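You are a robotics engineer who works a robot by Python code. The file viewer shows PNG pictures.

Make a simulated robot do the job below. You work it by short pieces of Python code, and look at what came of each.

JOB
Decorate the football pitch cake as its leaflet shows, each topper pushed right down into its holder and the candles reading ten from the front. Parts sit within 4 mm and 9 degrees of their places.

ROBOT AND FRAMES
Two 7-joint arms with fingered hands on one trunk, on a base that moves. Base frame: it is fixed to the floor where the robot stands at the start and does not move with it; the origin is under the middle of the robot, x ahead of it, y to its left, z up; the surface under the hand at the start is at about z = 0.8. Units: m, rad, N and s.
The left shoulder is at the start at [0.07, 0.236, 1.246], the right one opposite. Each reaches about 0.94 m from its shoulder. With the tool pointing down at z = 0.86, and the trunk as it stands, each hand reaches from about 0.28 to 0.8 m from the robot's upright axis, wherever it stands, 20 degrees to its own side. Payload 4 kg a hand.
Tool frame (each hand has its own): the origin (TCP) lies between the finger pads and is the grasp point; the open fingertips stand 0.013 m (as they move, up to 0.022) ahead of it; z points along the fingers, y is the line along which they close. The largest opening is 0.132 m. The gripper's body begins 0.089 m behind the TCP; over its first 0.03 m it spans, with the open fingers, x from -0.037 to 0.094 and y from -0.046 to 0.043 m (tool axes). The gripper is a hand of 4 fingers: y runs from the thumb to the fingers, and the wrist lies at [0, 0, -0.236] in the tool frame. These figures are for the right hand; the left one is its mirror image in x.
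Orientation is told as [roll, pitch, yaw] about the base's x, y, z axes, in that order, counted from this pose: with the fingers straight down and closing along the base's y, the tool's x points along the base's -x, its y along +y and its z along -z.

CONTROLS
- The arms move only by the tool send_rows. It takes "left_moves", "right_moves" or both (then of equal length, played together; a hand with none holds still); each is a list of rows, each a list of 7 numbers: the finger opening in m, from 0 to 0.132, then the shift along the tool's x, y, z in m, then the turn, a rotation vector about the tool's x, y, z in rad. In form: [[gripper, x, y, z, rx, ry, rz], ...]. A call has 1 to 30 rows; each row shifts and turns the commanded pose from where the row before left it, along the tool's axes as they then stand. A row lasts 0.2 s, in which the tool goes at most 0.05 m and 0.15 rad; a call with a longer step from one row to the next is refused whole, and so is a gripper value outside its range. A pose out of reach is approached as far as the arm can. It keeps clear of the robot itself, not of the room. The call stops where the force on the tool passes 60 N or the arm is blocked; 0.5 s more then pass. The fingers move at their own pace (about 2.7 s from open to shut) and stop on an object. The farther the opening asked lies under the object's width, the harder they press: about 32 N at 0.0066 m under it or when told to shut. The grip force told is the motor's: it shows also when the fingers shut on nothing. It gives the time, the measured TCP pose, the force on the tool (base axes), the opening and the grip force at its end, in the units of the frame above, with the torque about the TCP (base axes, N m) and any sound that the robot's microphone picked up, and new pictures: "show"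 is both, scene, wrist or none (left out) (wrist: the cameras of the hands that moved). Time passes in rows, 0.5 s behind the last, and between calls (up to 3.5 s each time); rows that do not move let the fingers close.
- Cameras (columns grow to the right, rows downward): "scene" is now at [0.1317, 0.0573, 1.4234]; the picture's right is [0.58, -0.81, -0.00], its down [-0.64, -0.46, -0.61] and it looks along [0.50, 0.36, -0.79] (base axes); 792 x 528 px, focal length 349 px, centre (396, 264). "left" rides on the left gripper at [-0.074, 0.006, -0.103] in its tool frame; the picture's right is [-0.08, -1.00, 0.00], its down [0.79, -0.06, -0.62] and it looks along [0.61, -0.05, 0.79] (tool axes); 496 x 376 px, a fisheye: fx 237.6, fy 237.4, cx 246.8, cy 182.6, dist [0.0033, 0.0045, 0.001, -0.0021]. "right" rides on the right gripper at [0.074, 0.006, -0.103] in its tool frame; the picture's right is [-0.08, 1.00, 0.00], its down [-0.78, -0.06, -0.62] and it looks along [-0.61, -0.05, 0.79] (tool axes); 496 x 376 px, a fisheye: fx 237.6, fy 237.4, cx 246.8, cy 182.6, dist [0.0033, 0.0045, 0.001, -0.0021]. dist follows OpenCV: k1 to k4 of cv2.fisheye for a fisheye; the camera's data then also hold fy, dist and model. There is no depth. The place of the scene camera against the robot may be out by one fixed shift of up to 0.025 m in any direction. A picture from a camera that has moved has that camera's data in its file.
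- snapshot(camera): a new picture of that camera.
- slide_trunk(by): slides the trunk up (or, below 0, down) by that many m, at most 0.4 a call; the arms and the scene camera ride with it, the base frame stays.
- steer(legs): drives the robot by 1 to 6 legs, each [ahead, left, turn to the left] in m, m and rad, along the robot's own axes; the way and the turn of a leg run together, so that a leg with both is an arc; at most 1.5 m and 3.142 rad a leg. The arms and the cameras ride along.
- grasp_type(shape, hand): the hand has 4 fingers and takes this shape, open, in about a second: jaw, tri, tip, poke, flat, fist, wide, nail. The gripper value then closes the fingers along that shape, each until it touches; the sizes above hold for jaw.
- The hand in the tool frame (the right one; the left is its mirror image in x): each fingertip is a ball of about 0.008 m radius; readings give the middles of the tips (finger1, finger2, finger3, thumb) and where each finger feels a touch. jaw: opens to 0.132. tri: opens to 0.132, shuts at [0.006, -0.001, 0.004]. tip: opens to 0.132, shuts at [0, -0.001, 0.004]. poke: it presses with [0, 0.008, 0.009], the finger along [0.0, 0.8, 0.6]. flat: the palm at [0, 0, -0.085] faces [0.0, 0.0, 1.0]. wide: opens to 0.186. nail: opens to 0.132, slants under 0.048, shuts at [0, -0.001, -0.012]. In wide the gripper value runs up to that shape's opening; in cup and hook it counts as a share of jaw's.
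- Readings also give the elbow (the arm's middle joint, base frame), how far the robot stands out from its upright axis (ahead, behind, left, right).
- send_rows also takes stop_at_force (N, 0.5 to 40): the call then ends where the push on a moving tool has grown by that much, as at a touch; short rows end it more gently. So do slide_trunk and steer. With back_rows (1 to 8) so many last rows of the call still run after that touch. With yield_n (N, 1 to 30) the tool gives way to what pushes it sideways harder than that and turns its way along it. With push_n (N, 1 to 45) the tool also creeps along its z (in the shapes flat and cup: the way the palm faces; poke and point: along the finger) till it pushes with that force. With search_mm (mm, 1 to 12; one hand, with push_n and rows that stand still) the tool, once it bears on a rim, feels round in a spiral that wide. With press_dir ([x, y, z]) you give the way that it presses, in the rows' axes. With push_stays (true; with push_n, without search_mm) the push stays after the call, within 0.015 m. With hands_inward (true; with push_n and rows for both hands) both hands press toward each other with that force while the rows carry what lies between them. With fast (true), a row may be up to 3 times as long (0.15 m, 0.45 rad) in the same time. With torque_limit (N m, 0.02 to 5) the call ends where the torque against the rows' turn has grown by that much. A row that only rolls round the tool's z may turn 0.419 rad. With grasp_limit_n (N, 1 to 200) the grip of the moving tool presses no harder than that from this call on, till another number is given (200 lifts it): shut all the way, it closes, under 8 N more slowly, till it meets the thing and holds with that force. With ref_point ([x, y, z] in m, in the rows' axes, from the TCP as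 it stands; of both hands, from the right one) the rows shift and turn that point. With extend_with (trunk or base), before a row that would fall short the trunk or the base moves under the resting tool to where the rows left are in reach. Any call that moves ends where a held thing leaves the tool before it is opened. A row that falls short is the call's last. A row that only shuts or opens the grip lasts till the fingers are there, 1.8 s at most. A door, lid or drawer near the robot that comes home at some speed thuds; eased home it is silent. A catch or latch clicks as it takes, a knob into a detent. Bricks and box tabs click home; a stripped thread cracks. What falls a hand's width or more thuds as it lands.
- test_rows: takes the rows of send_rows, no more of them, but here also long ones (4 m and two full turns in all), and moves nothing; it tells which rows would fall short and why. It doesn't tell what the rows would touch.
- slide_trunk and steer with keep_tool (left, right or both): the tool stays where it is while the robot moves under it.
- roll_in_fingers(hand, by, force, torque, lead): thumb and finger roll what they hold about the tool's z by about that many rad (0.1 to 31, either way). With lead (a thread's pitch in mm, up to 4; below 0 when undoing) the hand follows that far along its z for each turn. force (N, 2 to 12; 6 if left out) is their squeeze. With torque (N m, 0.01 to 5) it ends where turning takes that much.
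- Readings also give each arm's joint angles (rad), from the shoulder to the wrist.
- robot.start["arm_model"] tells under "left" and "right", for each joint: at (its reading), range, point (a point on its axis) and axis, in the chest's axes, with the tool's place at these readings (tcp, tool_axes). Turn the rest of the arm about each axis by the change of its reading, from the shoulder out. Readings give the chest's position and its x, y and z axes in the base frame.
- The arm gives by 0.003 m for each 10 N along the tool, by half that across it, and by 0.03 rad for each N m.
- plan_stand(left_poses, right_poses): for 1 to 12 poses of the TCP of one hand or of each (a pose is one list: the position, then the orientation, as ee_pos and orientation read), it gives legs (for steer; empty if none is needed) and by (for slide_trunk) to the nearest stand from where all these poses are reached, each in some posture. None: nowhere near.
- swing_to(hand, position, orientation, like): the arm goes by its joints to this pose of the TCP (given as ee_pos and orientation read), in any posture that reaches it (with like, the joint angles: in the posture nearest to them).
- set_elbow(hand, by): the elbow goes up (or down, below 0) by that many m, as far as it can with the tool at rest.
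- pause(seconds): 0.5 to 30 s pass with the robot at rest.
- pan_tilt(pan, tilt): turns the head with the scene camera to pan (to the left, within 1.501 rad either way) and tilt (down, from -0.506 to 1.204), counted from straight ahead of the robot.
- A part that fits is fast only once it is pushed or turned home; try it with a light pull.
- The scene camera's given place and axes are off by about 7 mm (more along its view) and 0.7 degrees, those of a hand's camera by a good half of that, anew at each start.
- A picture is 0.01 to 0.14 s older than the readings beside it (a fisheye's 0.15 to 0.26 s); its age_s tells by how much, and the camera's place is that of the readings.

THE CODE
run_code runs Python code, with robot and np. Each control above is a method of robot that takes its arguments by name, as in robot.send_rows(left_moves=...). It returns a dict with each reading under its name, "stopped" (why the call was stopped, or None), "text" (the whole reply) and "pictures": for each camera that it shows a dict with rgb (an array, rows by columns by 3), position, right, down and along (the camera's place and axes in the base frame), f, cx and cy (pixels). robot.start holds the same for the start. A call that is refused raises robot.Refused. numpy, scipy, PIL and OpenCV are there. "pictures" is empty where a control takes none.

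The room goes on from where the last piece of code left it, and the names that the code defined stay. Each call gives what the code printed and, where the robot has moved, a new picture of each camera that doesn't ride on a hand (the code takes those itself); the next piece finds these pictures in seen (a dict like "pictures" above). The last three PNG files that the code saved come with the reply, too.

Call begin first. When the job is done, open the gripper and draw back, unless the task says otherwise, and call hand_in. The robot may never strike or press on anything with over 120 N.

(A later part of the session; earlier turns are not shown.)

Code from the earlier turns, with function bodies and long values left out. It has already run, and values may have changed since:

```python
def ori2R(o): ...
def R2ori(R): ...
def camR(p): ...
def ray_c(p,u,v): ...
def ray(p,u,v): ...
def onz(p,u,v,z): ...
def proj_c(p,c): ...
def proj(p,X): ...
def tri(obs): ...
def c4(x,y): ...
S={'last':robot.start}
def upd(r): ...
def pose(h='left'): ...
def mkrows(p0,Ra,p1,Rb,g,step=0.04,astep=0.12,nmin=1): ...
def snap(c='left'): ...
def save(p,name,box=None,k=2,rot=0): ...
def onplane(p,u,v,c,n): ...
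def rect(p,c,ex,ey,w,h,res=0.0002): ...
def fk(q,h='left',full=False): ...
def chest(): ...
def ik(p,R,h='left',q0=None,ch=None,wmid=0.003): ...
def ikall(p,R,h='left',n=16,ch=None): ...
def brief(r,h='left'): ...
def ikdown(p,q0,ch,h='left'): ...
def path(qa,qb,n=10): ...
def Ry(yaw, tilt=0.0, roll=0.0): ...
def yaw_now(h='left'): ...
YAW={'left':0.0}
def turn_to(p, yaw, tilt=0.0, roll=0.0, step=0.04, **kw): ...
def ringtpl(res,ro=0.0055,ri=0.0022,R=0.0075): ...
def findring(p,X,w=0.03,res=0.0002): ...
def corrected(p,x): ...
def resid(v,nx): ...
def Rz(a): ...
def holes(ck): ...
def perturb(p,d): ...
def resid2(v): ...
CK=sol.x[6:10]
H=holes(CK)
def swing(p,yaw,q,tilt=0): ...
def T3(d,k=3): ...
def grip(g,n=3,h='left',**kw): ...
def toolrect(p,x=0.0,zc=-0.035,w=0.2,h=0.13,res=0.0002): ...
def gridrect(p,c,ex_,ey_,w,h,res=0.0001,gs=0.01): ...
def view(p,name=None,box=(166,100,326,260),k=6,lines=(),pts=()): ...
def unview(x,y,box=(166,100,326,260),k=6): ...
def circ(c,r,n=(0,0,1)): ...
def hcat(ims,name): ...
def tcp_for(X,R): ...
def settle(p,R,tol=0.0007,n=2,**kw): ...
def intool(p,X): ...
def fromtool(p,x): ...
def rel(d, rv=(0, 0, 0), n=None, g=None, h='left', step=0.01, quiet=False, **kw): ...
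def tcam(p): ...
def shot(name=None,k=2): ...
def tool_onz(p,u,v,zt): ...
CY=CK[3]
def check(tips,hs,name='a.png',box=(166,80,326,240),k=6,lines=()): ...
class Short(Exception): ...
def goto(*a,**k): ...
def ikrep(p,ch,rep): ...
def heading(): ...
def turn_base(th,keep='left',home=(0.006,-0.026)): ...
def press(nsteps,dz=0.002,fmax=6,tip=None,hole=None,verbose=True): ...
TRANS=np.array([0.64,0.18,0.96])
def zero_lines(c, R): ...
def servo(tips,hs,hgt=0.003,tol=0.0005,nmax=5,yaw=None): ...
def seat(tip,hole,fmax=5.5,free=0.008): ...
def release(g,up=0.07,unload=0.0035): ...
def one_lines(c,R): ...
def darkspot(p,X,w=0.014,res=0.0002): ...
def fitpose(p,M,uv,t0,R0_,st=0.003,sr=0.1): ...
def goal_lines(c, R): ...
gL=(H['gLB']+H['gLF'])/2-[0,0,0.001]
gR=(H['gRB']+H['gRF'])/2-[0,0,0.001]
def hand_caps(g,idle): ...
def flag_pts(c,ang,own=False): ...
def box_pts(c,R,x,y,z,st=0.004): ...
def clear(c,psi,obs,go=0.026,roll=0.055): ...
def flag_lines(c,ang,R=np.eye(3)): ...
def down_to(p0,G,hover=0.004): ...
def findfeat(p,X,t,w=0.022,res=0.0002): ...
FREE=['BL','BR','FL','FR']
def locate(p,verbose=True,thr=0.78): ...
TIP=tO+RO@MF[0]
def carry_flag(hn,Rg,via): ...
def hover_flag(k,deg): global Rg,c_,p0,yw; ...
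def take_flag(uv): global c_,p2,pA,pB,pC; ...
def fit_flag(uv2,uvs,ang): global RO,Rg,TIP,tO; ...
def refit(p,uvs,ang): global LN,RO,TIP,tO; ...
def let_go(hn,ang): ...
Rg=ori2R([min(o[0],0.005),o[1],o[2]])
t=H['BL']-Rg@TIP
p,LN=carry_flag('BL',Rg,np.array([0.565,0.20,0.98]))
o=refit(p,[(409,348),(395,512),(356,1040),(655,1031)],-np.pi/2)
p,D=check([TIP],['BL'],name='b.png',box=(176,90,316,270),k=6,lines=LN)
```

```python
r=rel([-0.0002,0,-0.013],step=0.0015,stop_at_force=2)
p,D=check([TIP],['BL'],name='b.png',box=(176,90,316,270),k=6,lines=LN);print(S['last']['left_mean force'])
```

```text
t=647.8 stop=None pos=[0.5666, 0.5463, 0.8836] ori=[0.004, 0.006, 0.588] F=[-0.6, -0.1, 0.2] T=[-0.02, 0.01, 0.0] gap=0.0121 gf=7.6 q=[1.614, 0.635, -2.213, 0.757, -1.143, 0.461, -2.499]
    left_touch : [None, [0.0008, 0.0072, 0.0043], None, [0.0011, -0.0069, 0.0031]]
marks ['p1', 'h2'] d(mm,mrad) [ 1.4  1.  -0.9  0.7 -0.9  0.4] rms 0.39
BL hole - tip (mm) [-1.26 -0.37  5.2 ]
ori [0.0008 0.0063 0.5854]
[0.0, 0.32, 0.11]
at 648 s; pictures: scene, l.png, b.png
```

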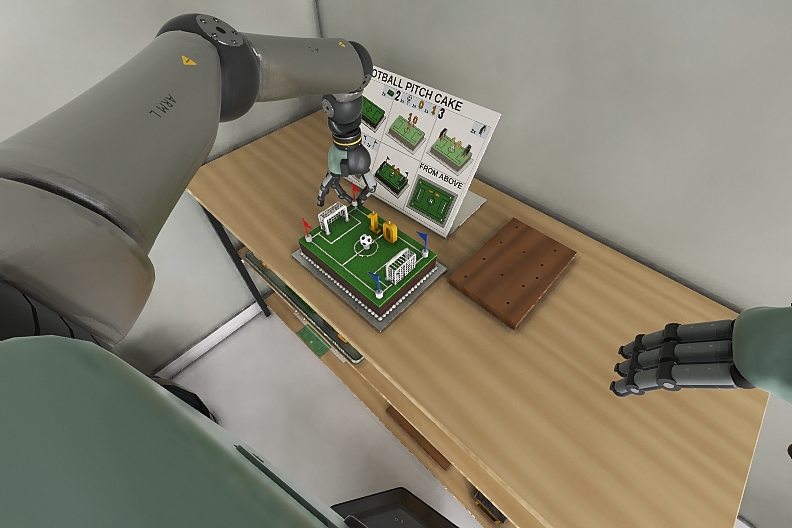

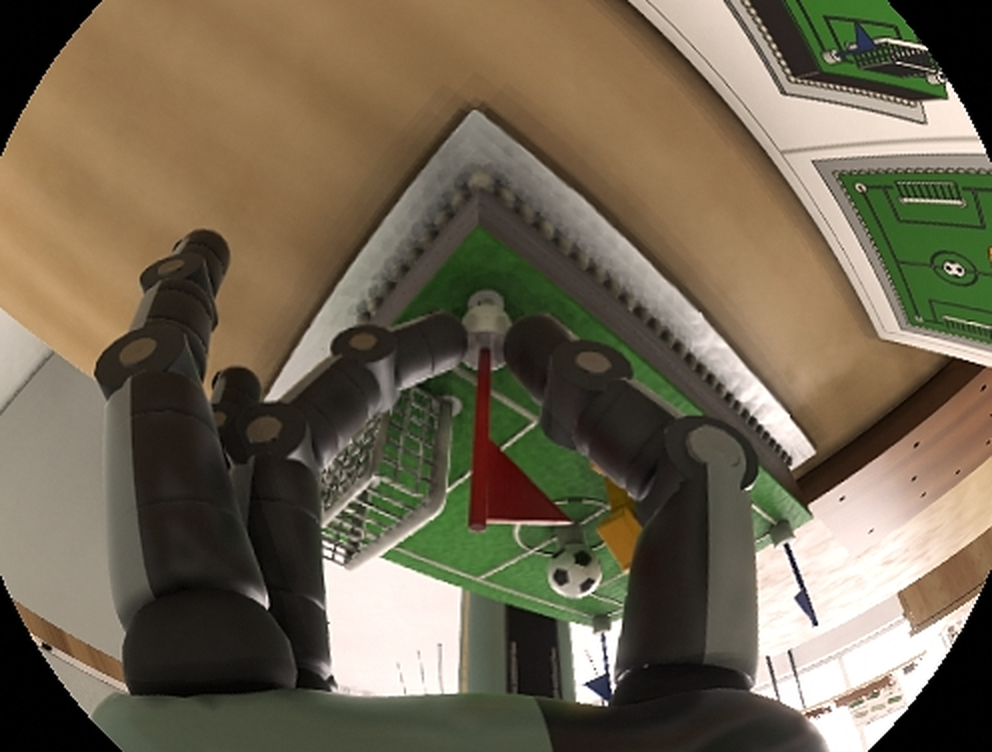

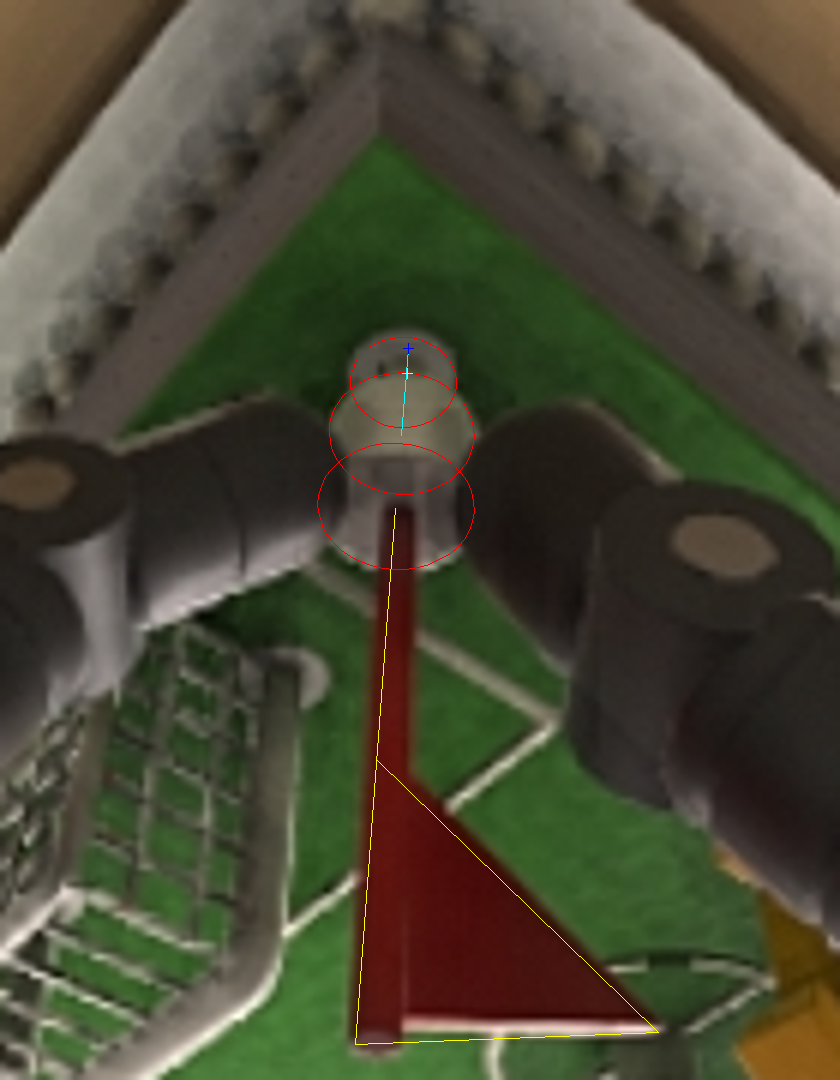

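```python
r=rel([-0.0003,0.0001,-0.008],step=0.0015,stop_at_force=2)
p=press(7,dz=0.001,fmax=1.8,tip=TIP,hole='BL')
view(p,'a.png',box=(176,100,316,270),k=6,lines=flag_lines(H['BL']-[0,0,0.001],CY-np.pi/2))
```

```text
t=650.1 stop=None pos=[0.5666, 0.546, 0.8756] ori=[0.004, 0.006, 0.588] F=[-0.2, 0.2, -0.7] T=[0.03, 0.0, -0.03] gap=0.0121 gf=7.9 q=[1.597, 0.628, -2.215, 0.744, -1.131, 0.464, -2.499]
    left_touch : [None, [0.0004, 0.0068, 0.0041], None, [0.0005, -0.0069, 0.0031]]
0 z 0.8747 F [ 0.28 -0.15  0.  ] hole-tip [-0.6 -0.6 14.8] stop None {} [[0.0012, 0.0069, 0.0038], [0.0009, -0.0071, 0.003]]
1 z 0.8747 F [-0.24 -0.3  -0.02] hole-tip [-0.2 -0.9 15.7] stop None {} [[0.0013, 0.0064, 0.0041], [0.0008, -0.0072, 0.0032]]
2 z 0.8737 F [ 0.07  0.   -0.26] hole-tip [-1.8 -1.7 15. ] stop None {} [[0.0012, 0.0071, 0.0036], [0.0007, -0.006, 0.0033]]
3 z 0.8724 F [-0.24 -0.15 -0.08] hole-tip [-1.5 -1.1 17.1] stop None {} [[0.0015, 0.007, 0.0034], [0.0004, -0.0062, 0.0024]]
4 z 0.8724 F [-0.22  0.01  0.49] hole-tip [-1.5 -1.  17.1] stop None {} [[0.0007, 0.0071, 0.0043], [0.0009, -0.0057, 0.0034]]
5 z 0.8701 F [ 0.18 -0.81  2.18] hole-tip [-1.5 -1.4 17.6] stop None {} [[0.0012, 0.0069, 0.0039], [0.0007, -0.0059, 0.0031]]
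at 658 s; pictures: scene, a.png
```

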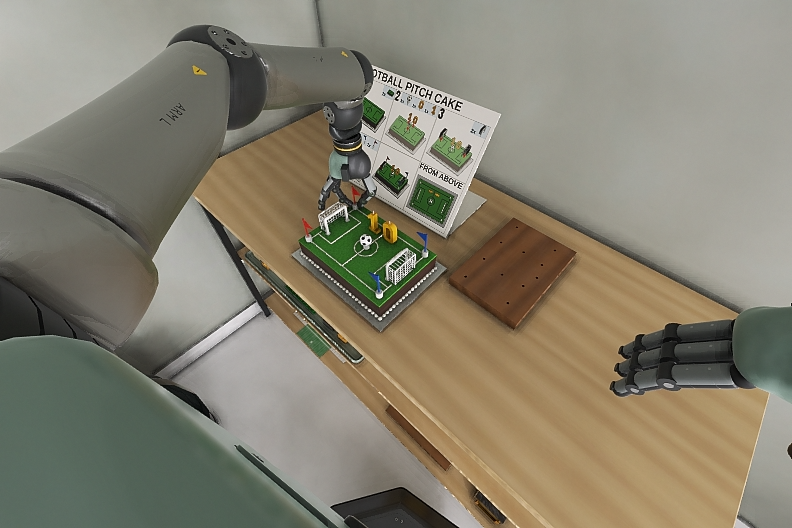

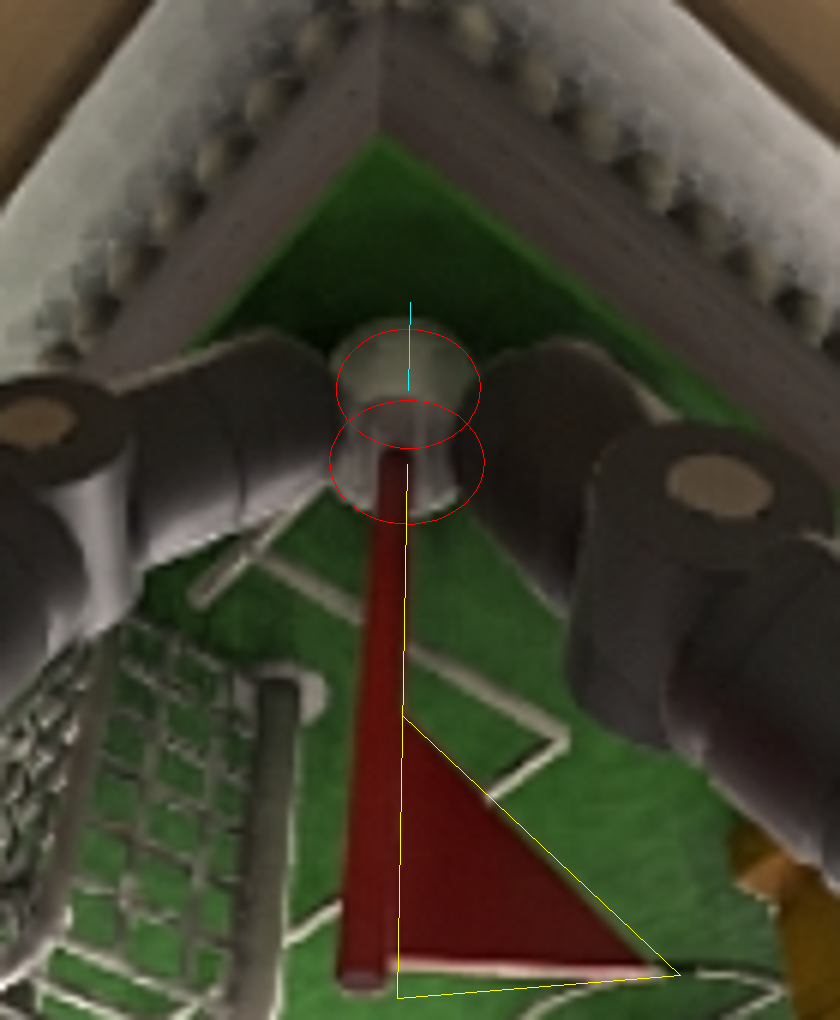

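```python
let_go('BL',-np.pi/2);print(FREE)
```

```text
[-0.32, 0.14, -0.38]
gap 0.0206 gf 0.0 F [-0.5, 0.1, 0.2] T [-0.01, 0.01, 0.03] tips [[-0.0236, 0.1011, -0.0104], [0.0007, 0.0182, 0.0049], [0.0226, 0.1007, -0.0111], [0.0003, -0.0192, 0.0037]] {} None
gap 0.0317 gf 0.0 F [0.1, -0.1, -1.2] T [-0.03, -0.01, 0.02] tips [[-0.0229, 0.1015, -0.0117], [0.0, 0.0239, 0.0044], [0.0227, 0.1019, -0.0115], [0.0, -0.0244, 0.0034]] {} None
marks ['p1', 't1'] d(mm,mrad) [ 0.   1.7 -0.6  0.5 -0.1  0. ] rms 0.47
t=668.0 stop=None pos=[0.5668, 0.5467, 0.962] ori=[0.0, 0.006, 0.586] F=[-0.1, 0.5, 0.6] T=[-0.01, 0.0, 0.01] gap=0.0317 gf=0.2 q=[1.773, 0.663, -2.225, 0.829, -1.276, 0.471, -2.527]
marks ['p3', 'p4', 't1', 'h2'] d(mm,mrad) [ 0.4  0.8 -0.2  0.4 -0.4 -0.1] rms 0.27
[]
at 669 s; pictures: scene, b.png
```

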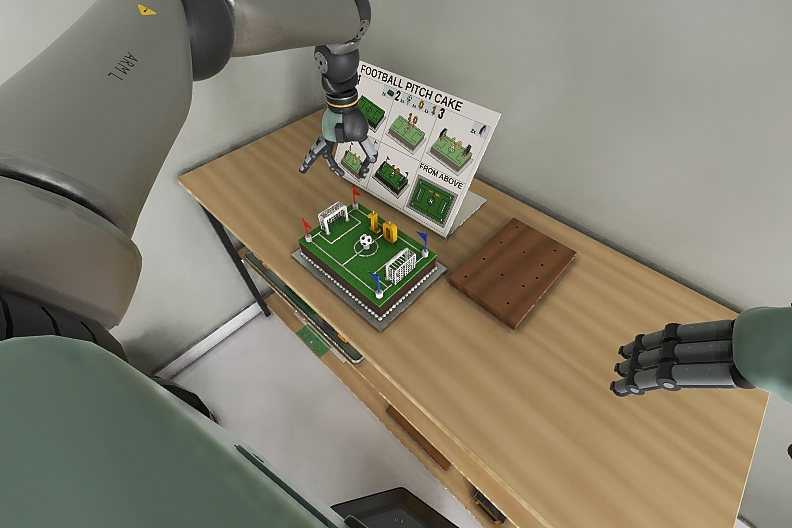

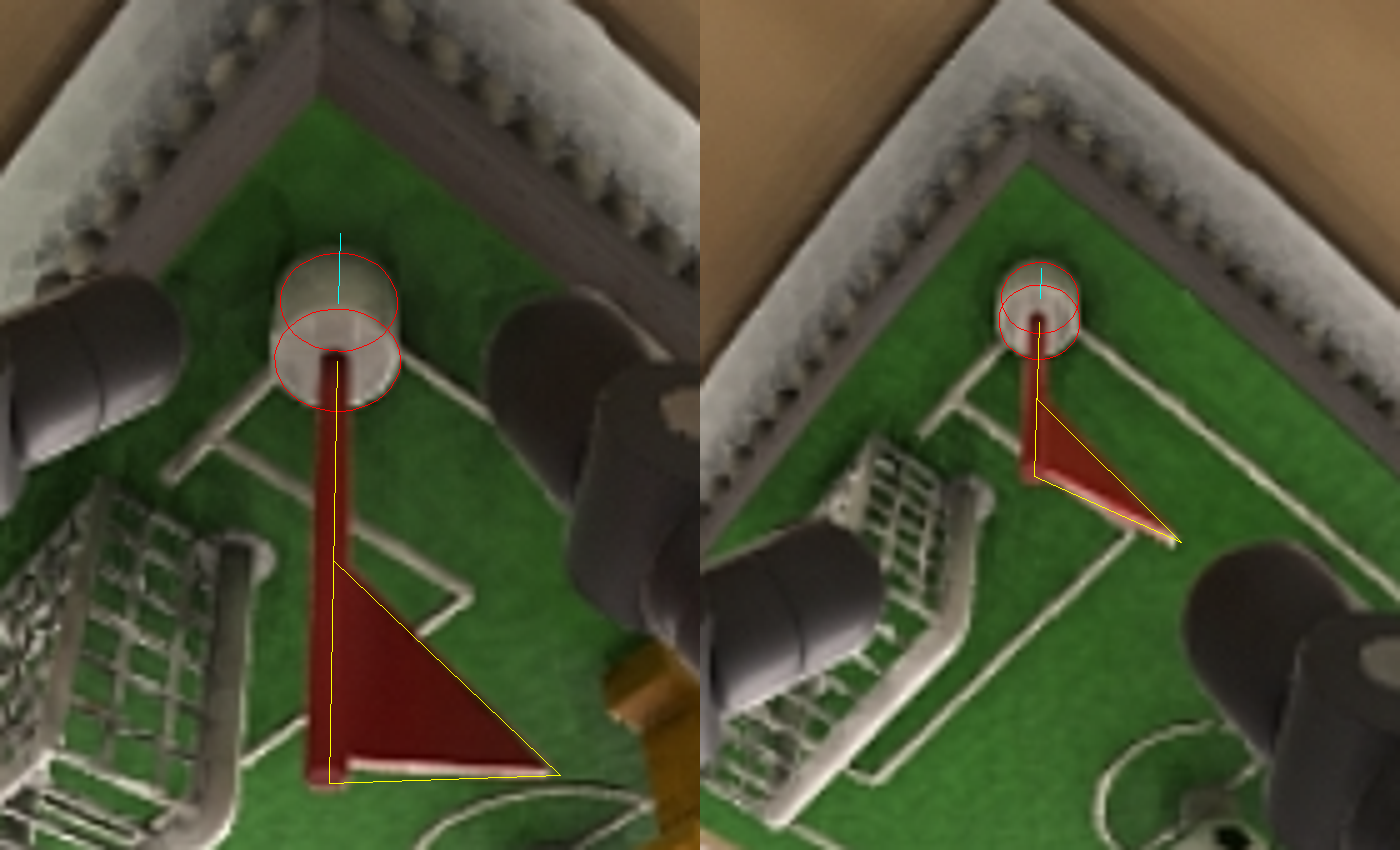

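```python
rel([0,0,0.03],step=0.01)
turn_to(np.array([0.47,0.43,1.0]),np.pi+CY,0,0,step=0.03)
grip(0.132,n=4)
def all_lines():
    L=[]
    L+=zero_lines(H['c0']-[0,0,.001],Rz(CY-np.pi/2));L+=one_lines(H['c1']-[0,0,.001],Rz(CY+np.pi/2))
    L+=goal_lines(gL,Rz(CY+np.pi));L+=goal_lines(gR,Rz(CY))
    for k,a in (('FL',-1),('BL',-1),('FR',1),('BR',1)): L+=flag_lines(H[k]-[0,0,0.001],CY+a*np.pi/2)
    return L
pf=locate(shot('l.png'))
view(pf,'a.png',box=(100,60,400,290),k=5,lines=all_lines())
print(gL,gR)
```

```text
t=669.8 stop=None pos=[0.5664, 0.5449, 0.9917] ori=[0.0, 0.008, 0.585] F=[-0.6, 0.2, -0.1] T=[-0.03, -0.03, 0.02] gap=0.0317 gf=0.1 q=[1.829, 0.658, -2.236, 0.829, -1.328, 0.489, -2.55]
t=675.2 stop=None pos=[0.4723, 0.4297, 1.0] ori=[-0.003, 0.006, 3.104] F=[-0.2, 0.2, 0.8] T=[-0.06, -0.01, 0.0] gap=0.0317 gf=0.1 q=[2.007, 0.972, -2.115, 1.707, -1.354, 0.206, 0.499]
gap 0.132 gf 0.1 F [-0.7, -0.3, -0.3] T [-0.05, -0.04, 0.02] tips [[-0.0229, 0.1015, -0.0117], [0.0003, 0.0738, 0.0049], [0.0227, 0.1019, -0.0115], [-0.0001, -0.0765, 0.004]] {} None
marks ['p1', 'p2', 'p3', 'p4', 't3', 't4', 'h1', 'h2'] d(mm,mrad) [ 0.3 -0.8 -0.3  0.2 -0.2 -2.3] rms 0.38
[0.4918 0.5318 0.8554] [0.4853 0.34   0.8554]
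at 678 s; pictures: scene, l.png, a.png
```

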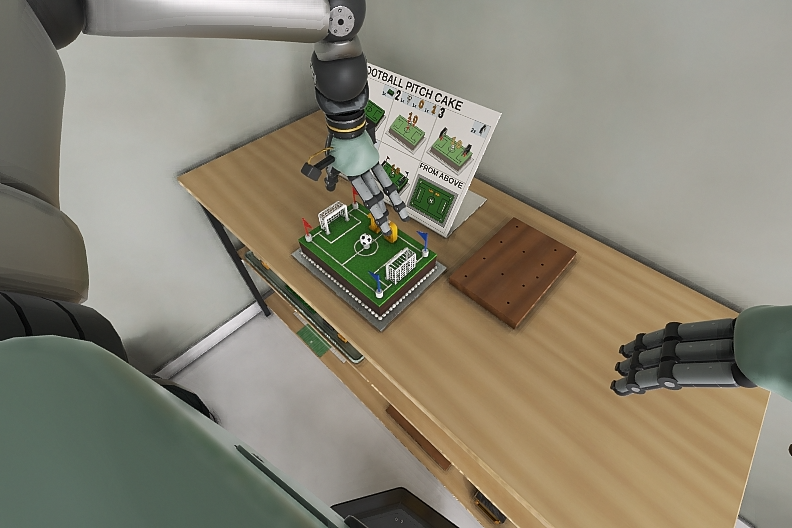

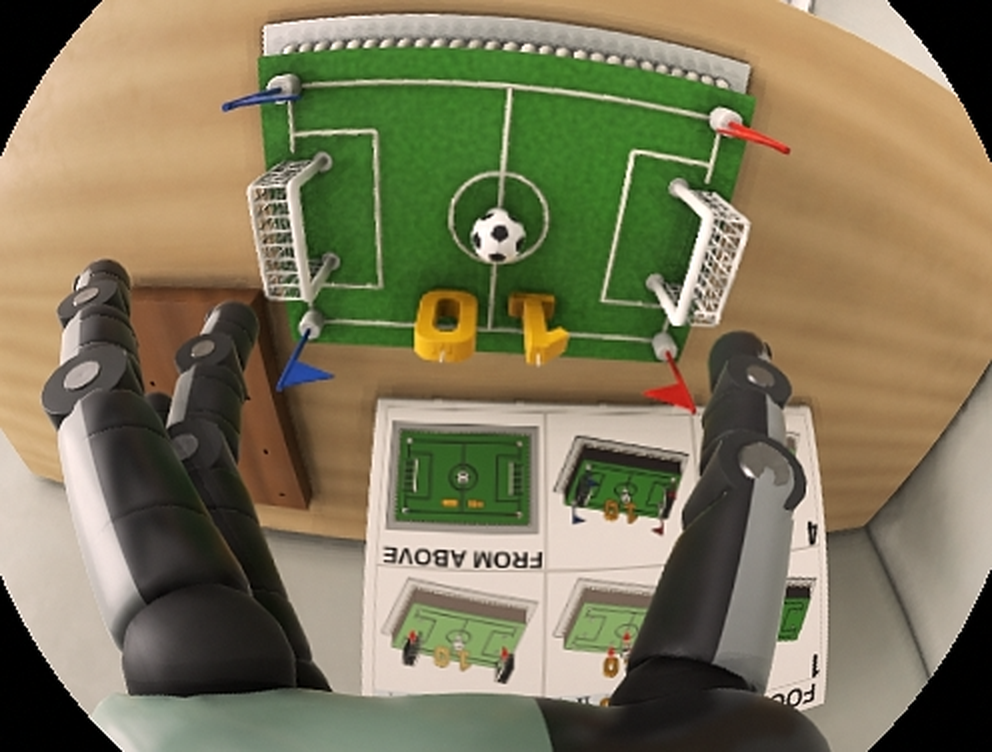

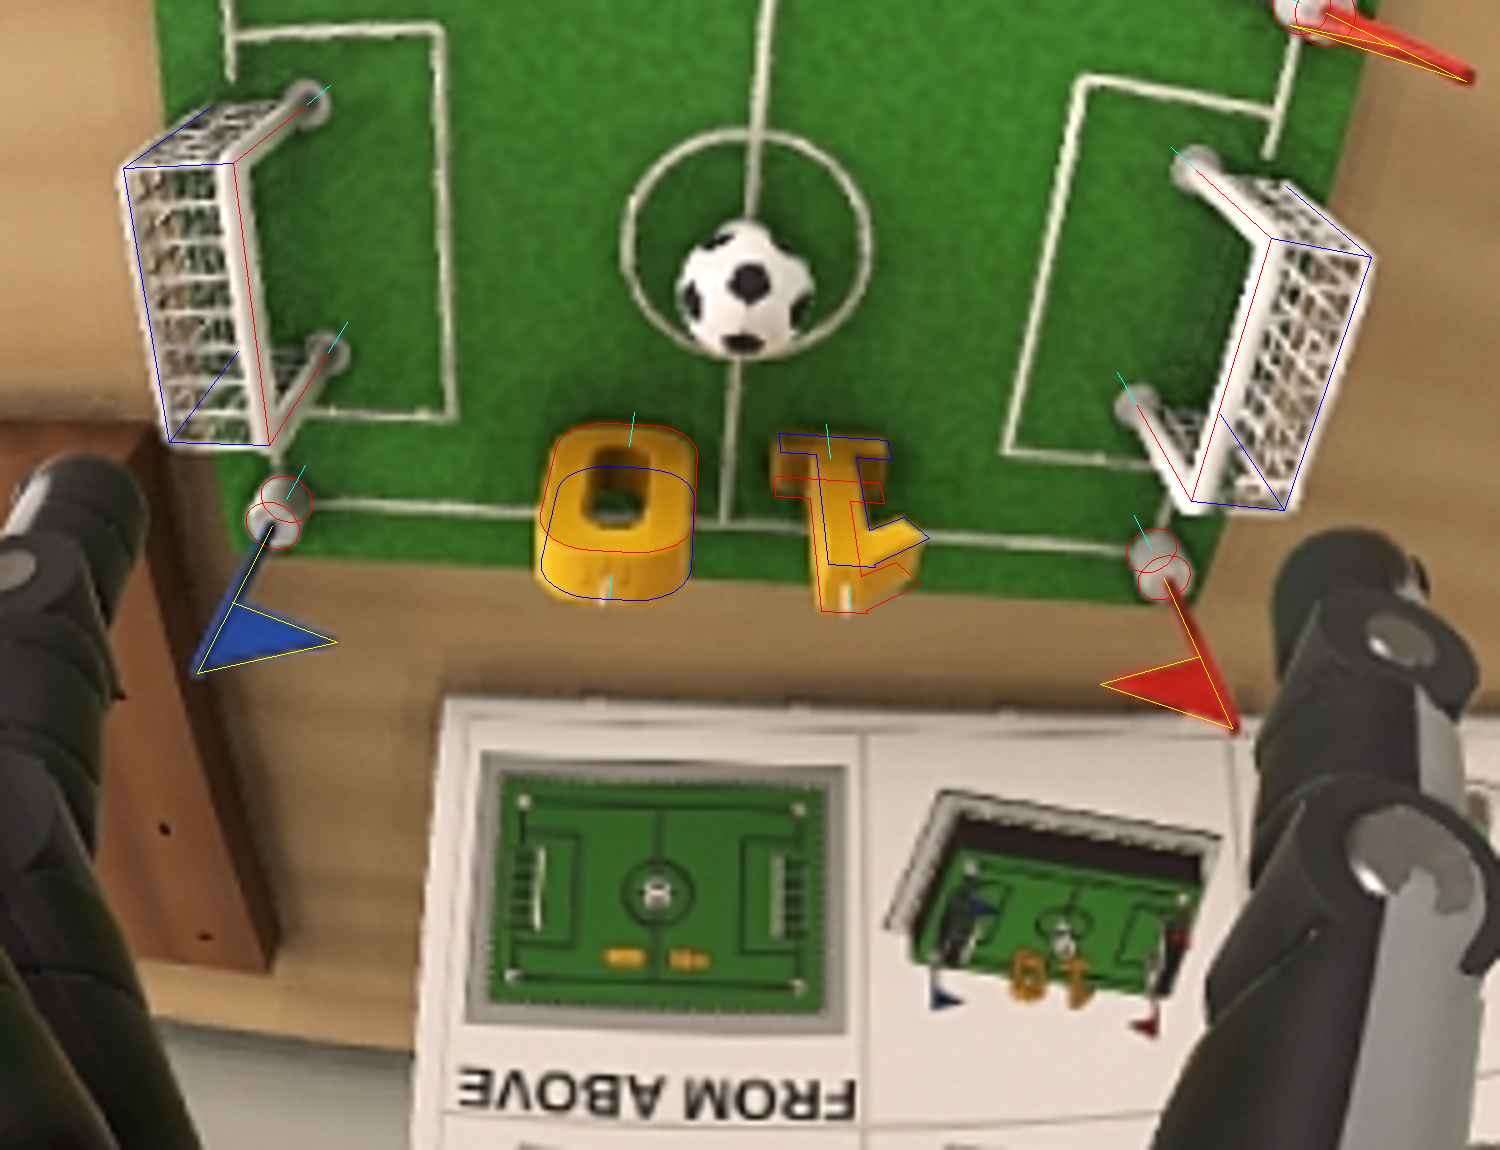

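```python
for tl in (0.5,-0.5):
    R_=Ry(np.pi+CY,tl,0);print(tl,'fingers',R_[:,2].round(2),'cam',(R_@np.array([-0.074,0.006,-0.103])).round(3))
print(CK, S['last'].keys())
```

```text
0.5 fingers [-0.48  0.02 -0.88] cam [-0.016 -0.005  0.126]
-0.5 fingers [ 0.48 -0.02 -0.88] cam [-0.114 -0.002  0.055]
[ 0.4885  0.4359  0.8564 -0.0338] dict_keys(['stopped', 'text', 'clock', 'left_ee_pos', 'left_orientation', 'left_ft_force', 'left_mean force', 'left_wrist_torque', 'left_finger_gap', 'left_grip_force', 'left_shape', 'left_fingertips', 'left_joint angles', 'left_elbow', 'right_ee_pos', 'right_orientation', 'right_ft_force', 'right_mean force', 'right_wrist_torque', 'right_finger_gap', 'right_grip_force', 'right_shape', 'right_fingertips', 'right_joint angles', 'right_elbow', 'trunk travel left (down, up)', 'robot x, y, heading', 'stands out', 'chest position', 'chest axes', 'head pan, tilt', 'pictures'])
at 678 s; pictures: none, as the robot has not moved
```

```python
r=goto([0.35,0.436,0.99],Ry(np.pi+CY,0,0),step=0.02)
for tl in (-0.3,-0.5):
    r=goto([0.35,0.436,0.90],Ry(np.pi+CY,tl,0),step=0.02,test=True)
print(S['last']['stands out'])
```

```text
t=680.3 stop=None pos=[0.3505, 0.4369, 0.9912] ori=[0.003, 0.002, 3.109] F=[0.3, 0.4, -0.4] T=[-0.02, -0.01, -0.02] gap=0.132 gf=0.1 q=[2.079, 1.321, -2.114, 2.096, -1.464, 0.08, 0.56]
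every row is in reach
left fingertips at the last pose, as now bent (base frame): [[0.322, 0.334, 0.904], [0.35, 0.361, 0.895], [0.366, 0.333, 0.918], [0.354, 0.511, 0.896]]
every row is in reach
left fingertips at the last pose, as now bent (base frame): [[0.322, 0.334, 0.899], [0.351, 0.361, 0.895], [0.362, 0.333, 0.921], [0.355, 0.511, 0.896]]
[0.466, 0.288, 0.643, 0.498]
at 680 s; pictures: scene
```

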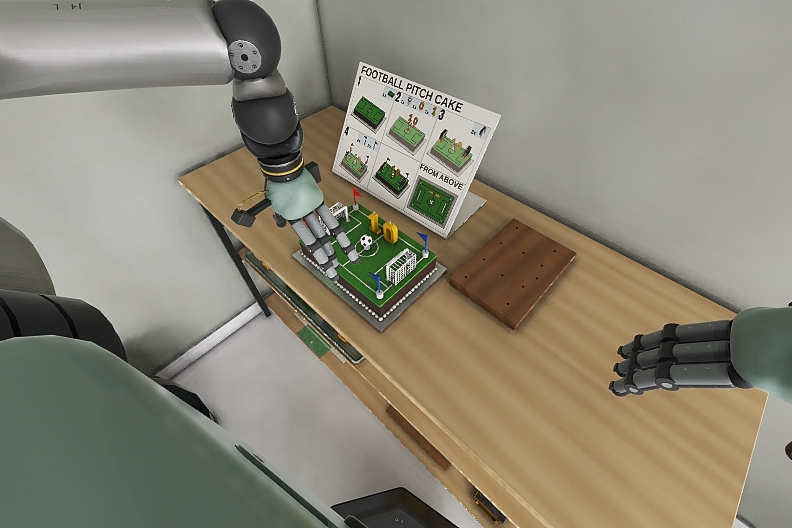

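```python
r=goto([0.345,0.436,0.95],Ry(np.pi+CY,-0.5,0),step=0.015,astep=0.07)
r=goto([0.345,0.436,0.895],Ry(np.pi+CY,-0.5,0),step=0.005,stop_at_force=3)
pf=shot('l.png')
from PIL import Image
im=Image.fromarray(pf['rgb']).rotate(180);print(im.size)
im.crop((110,110,390,270)).resize((1680,960),Image.BICUBIC).save('b.png')
view(pf,'a.png',box=(106,106,386,266),k=6,lines=all_lines())
```

```text
t=682.4 stop=None pos=[0.3453, 0.4357, 0.9504] ori=[0.003, 0.498, 3.112] F=[0.0, -0.2, 0.0] T=[0.0, 0.01, 0.03] gap=0.132 gf=0.1 q=[2.066, 1.861, -2.204, 2.36, -1.059, -0.347, 0.215]
t=685.1 stop=None pos=[0.3446, 0.4352, 0.8955] ori=[0.004, 0.496, 3.113] F=[0.0, -0.9, 0.1] T=[0.01, 0.0, 0.01] gap=0.132 gf=0.1 q=[1.765, 1.78, -2.189, 2.292, -0.745, -0.405, 0.103]
(496, 376)
at 686 s; pictures: scene, l.png, b.png, a.png
```

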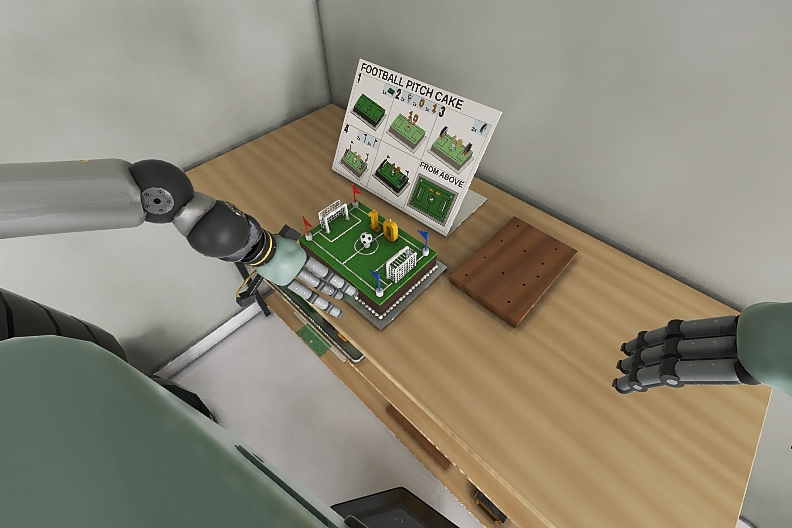

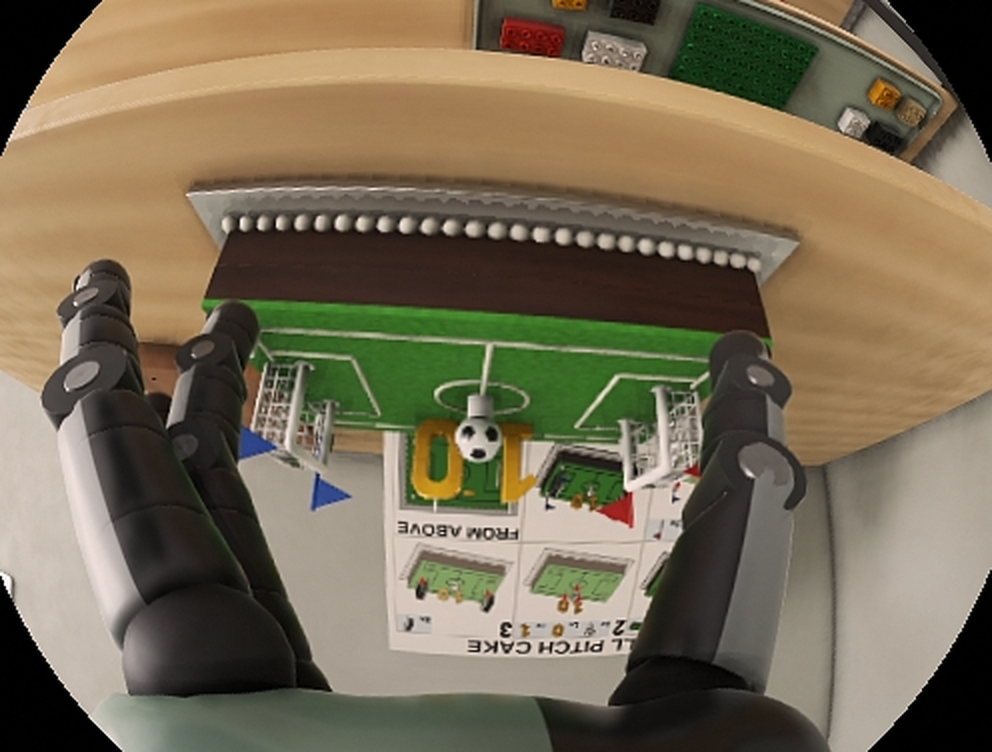

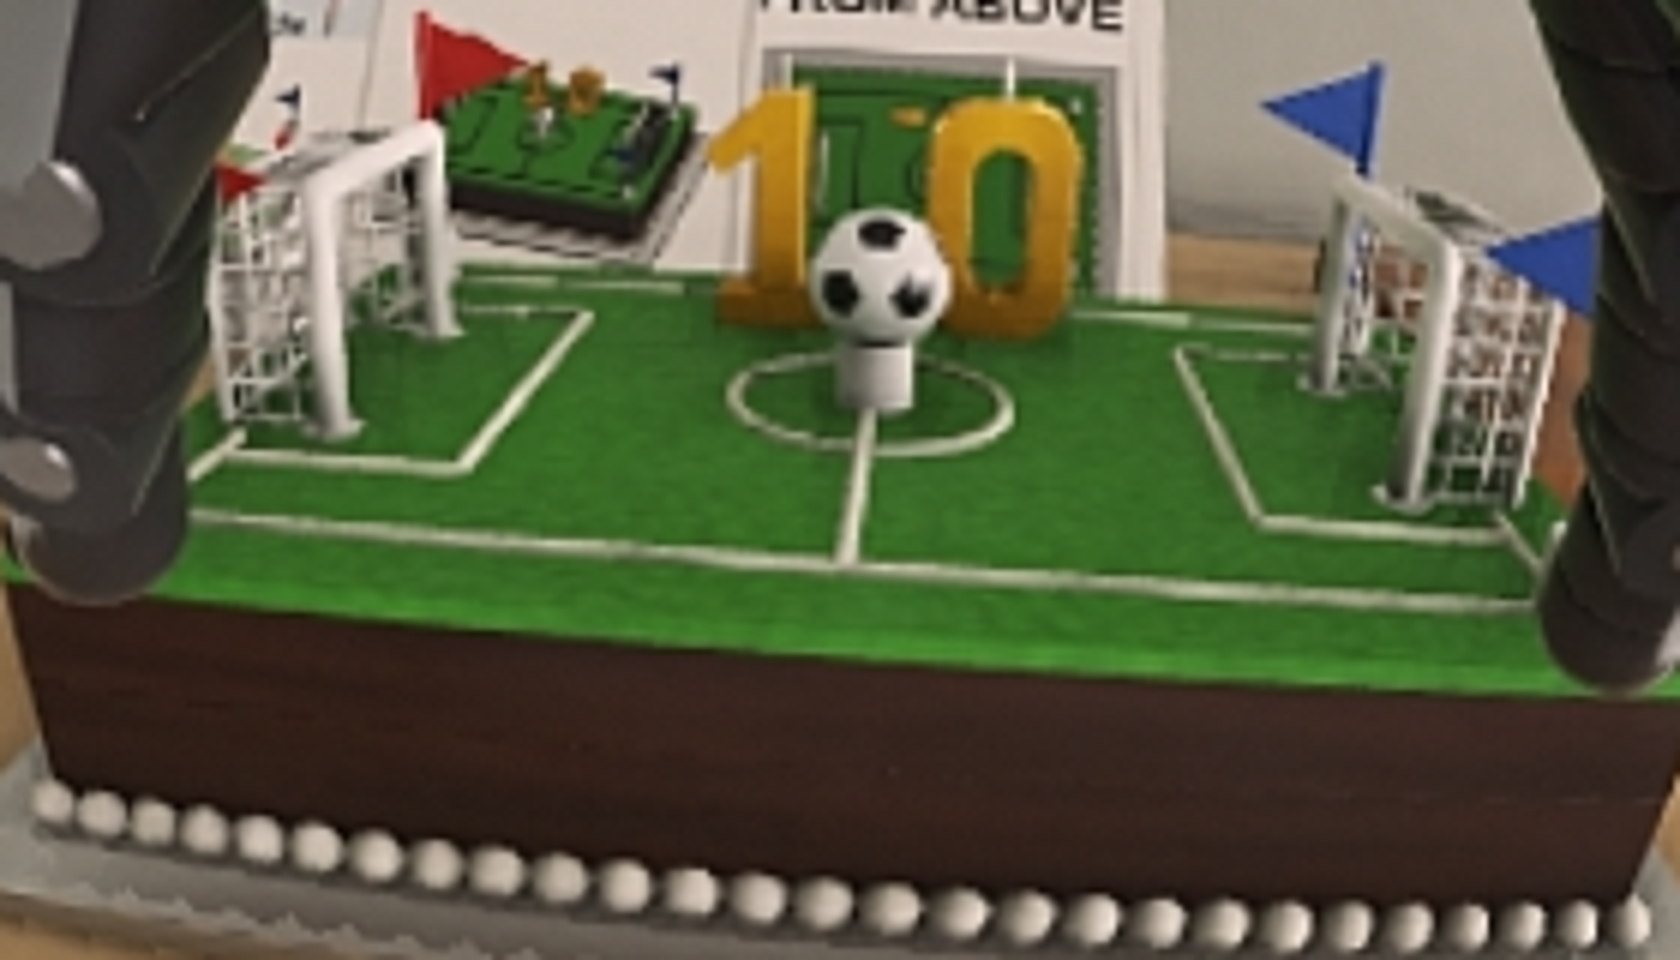

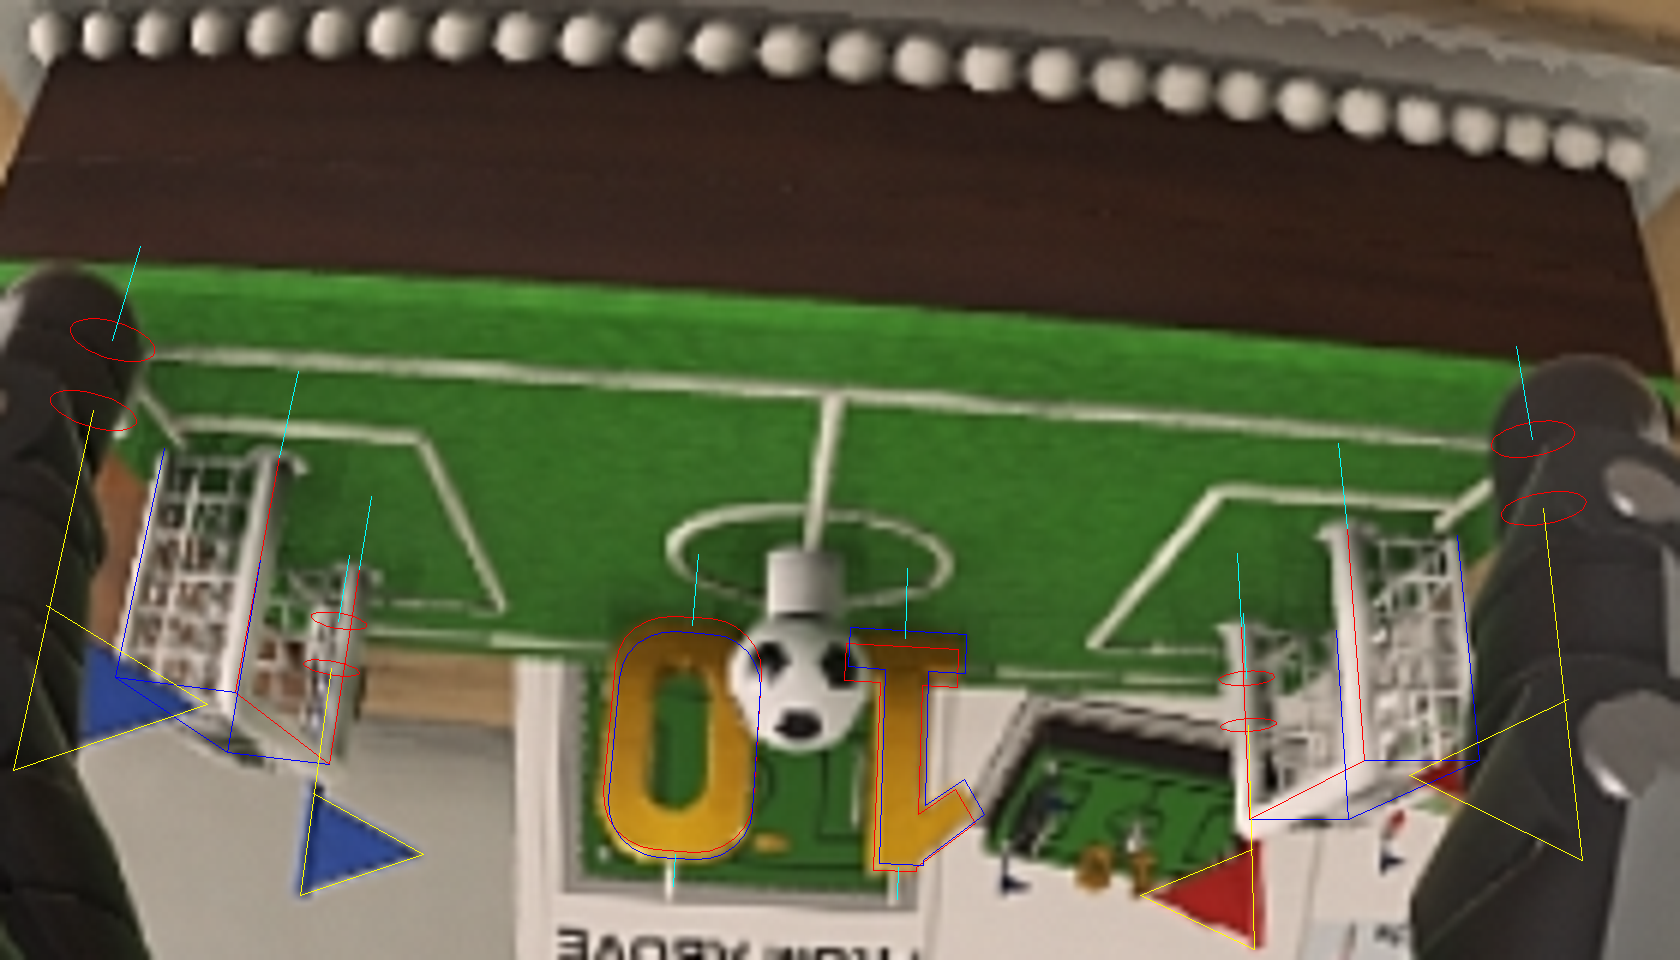

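```python
r=goto([0.335,0.436,0.97],Ry(np.pi+CY,-0.4,0),step=0.01)
r=goto([0.35,0.48,1.08],Ry(np.pi+CY,0,0),step=0.02,astep=0.07)
upd(robot.pause(seconds=2))
pf=shot('l.png')
Image.fromarray(pf['rgb']).rotate(180).crop((150,100,400,350)).resize((1000,1000),Image.BICUBIC).save('b.png')
print(S['last']['left_finger_gap'],S['last']['right_finger_gap'],S['last']['right_ee_pos'])
```

```text
t=688.3 stop=None pos=[0.3362, 0.4356, 0.9702] ori=[-0.006, 0.395, 3.106] F=[0.0, 0.2, -0.2] T=[-0.01, -0.02, 0.02] gap=0.132 gf=0.0 q=[1.84, 1.749, -1.895, 2.372, -1.197, -0.243, 0.382]
t=692.7 stop=None pos=[0.3495, 0.4783, 1.0797] ori=[0.0, 0.005, 3.102] F=[0.6, -0.1, 1.7] T=[0.0, -0.03, 0.01] gap=0.132 gf=0.1 q=[-0.206, 2.157, 0.122, 2.049, -1.173, 0.443, 0.475]
0.132 0.1318 [0.4176, -0.1164, 1.0929]
at 695 s; pictures: scene, l.png, b.png
```

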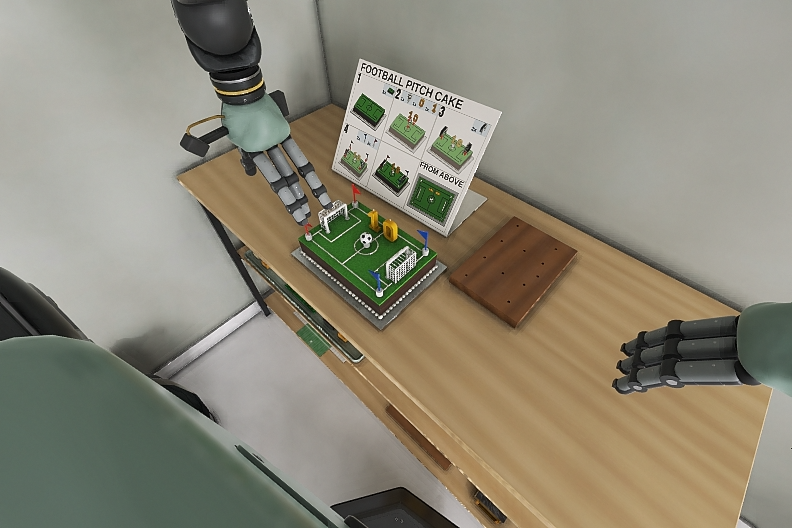

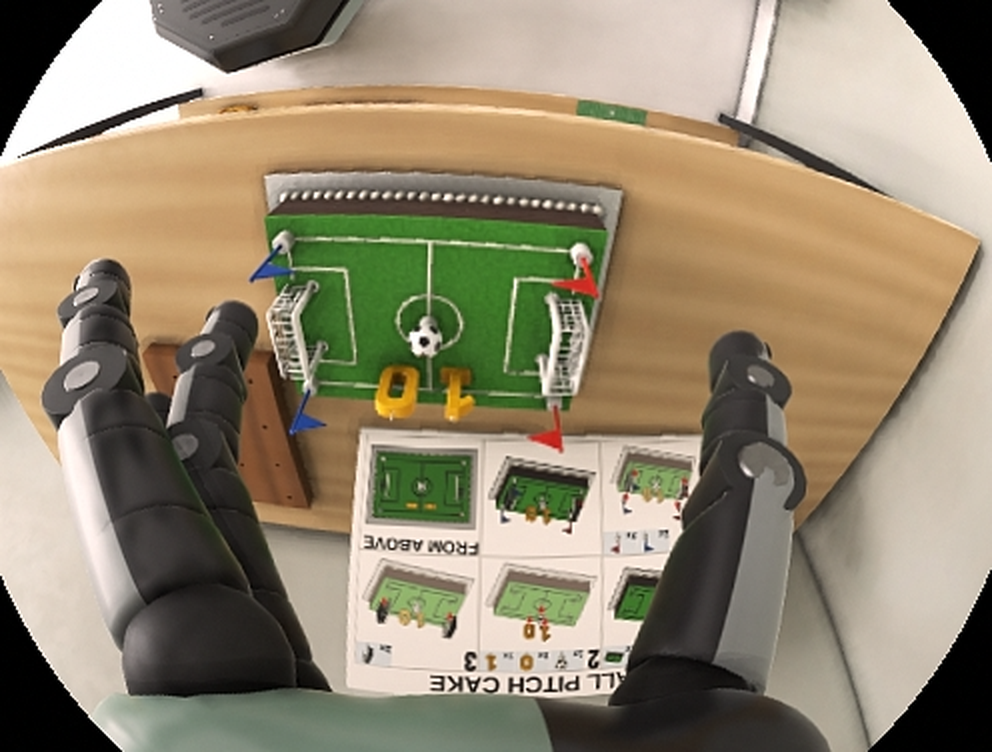

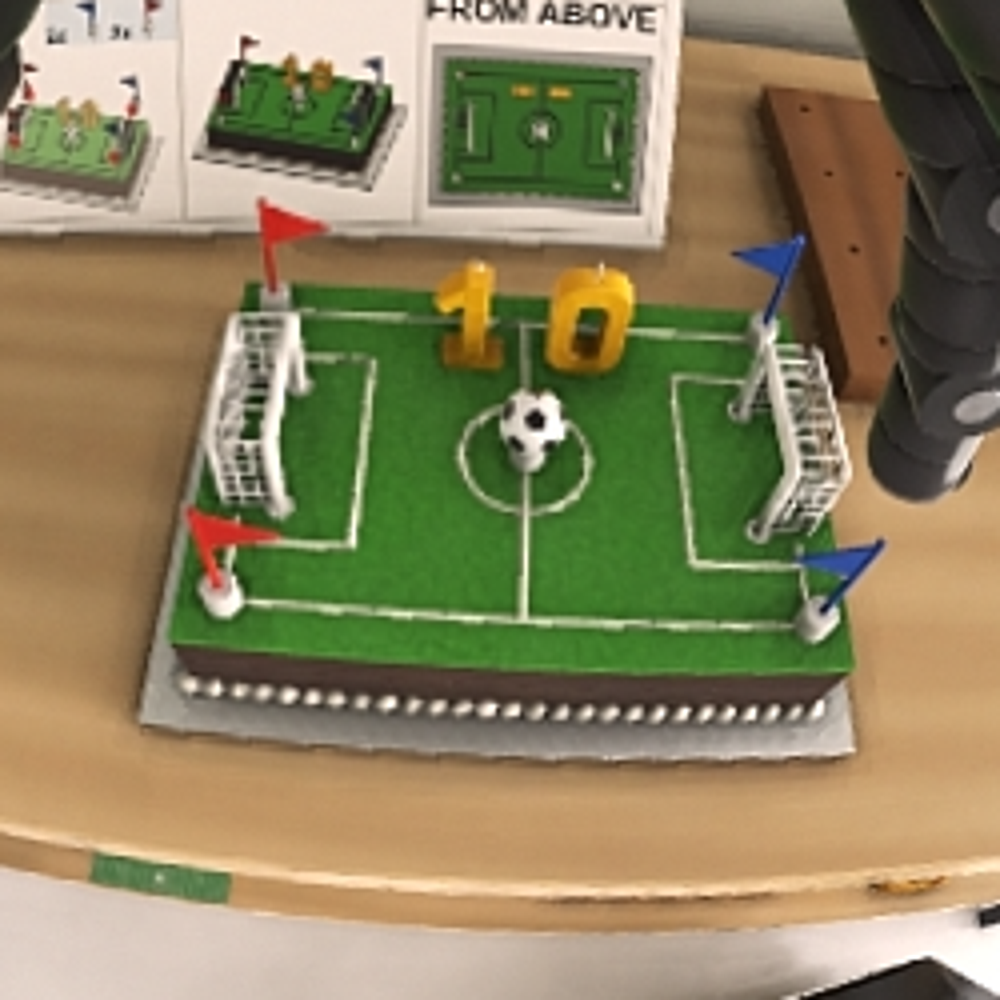

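Request:
hand_in()

```text
Handed in.
```

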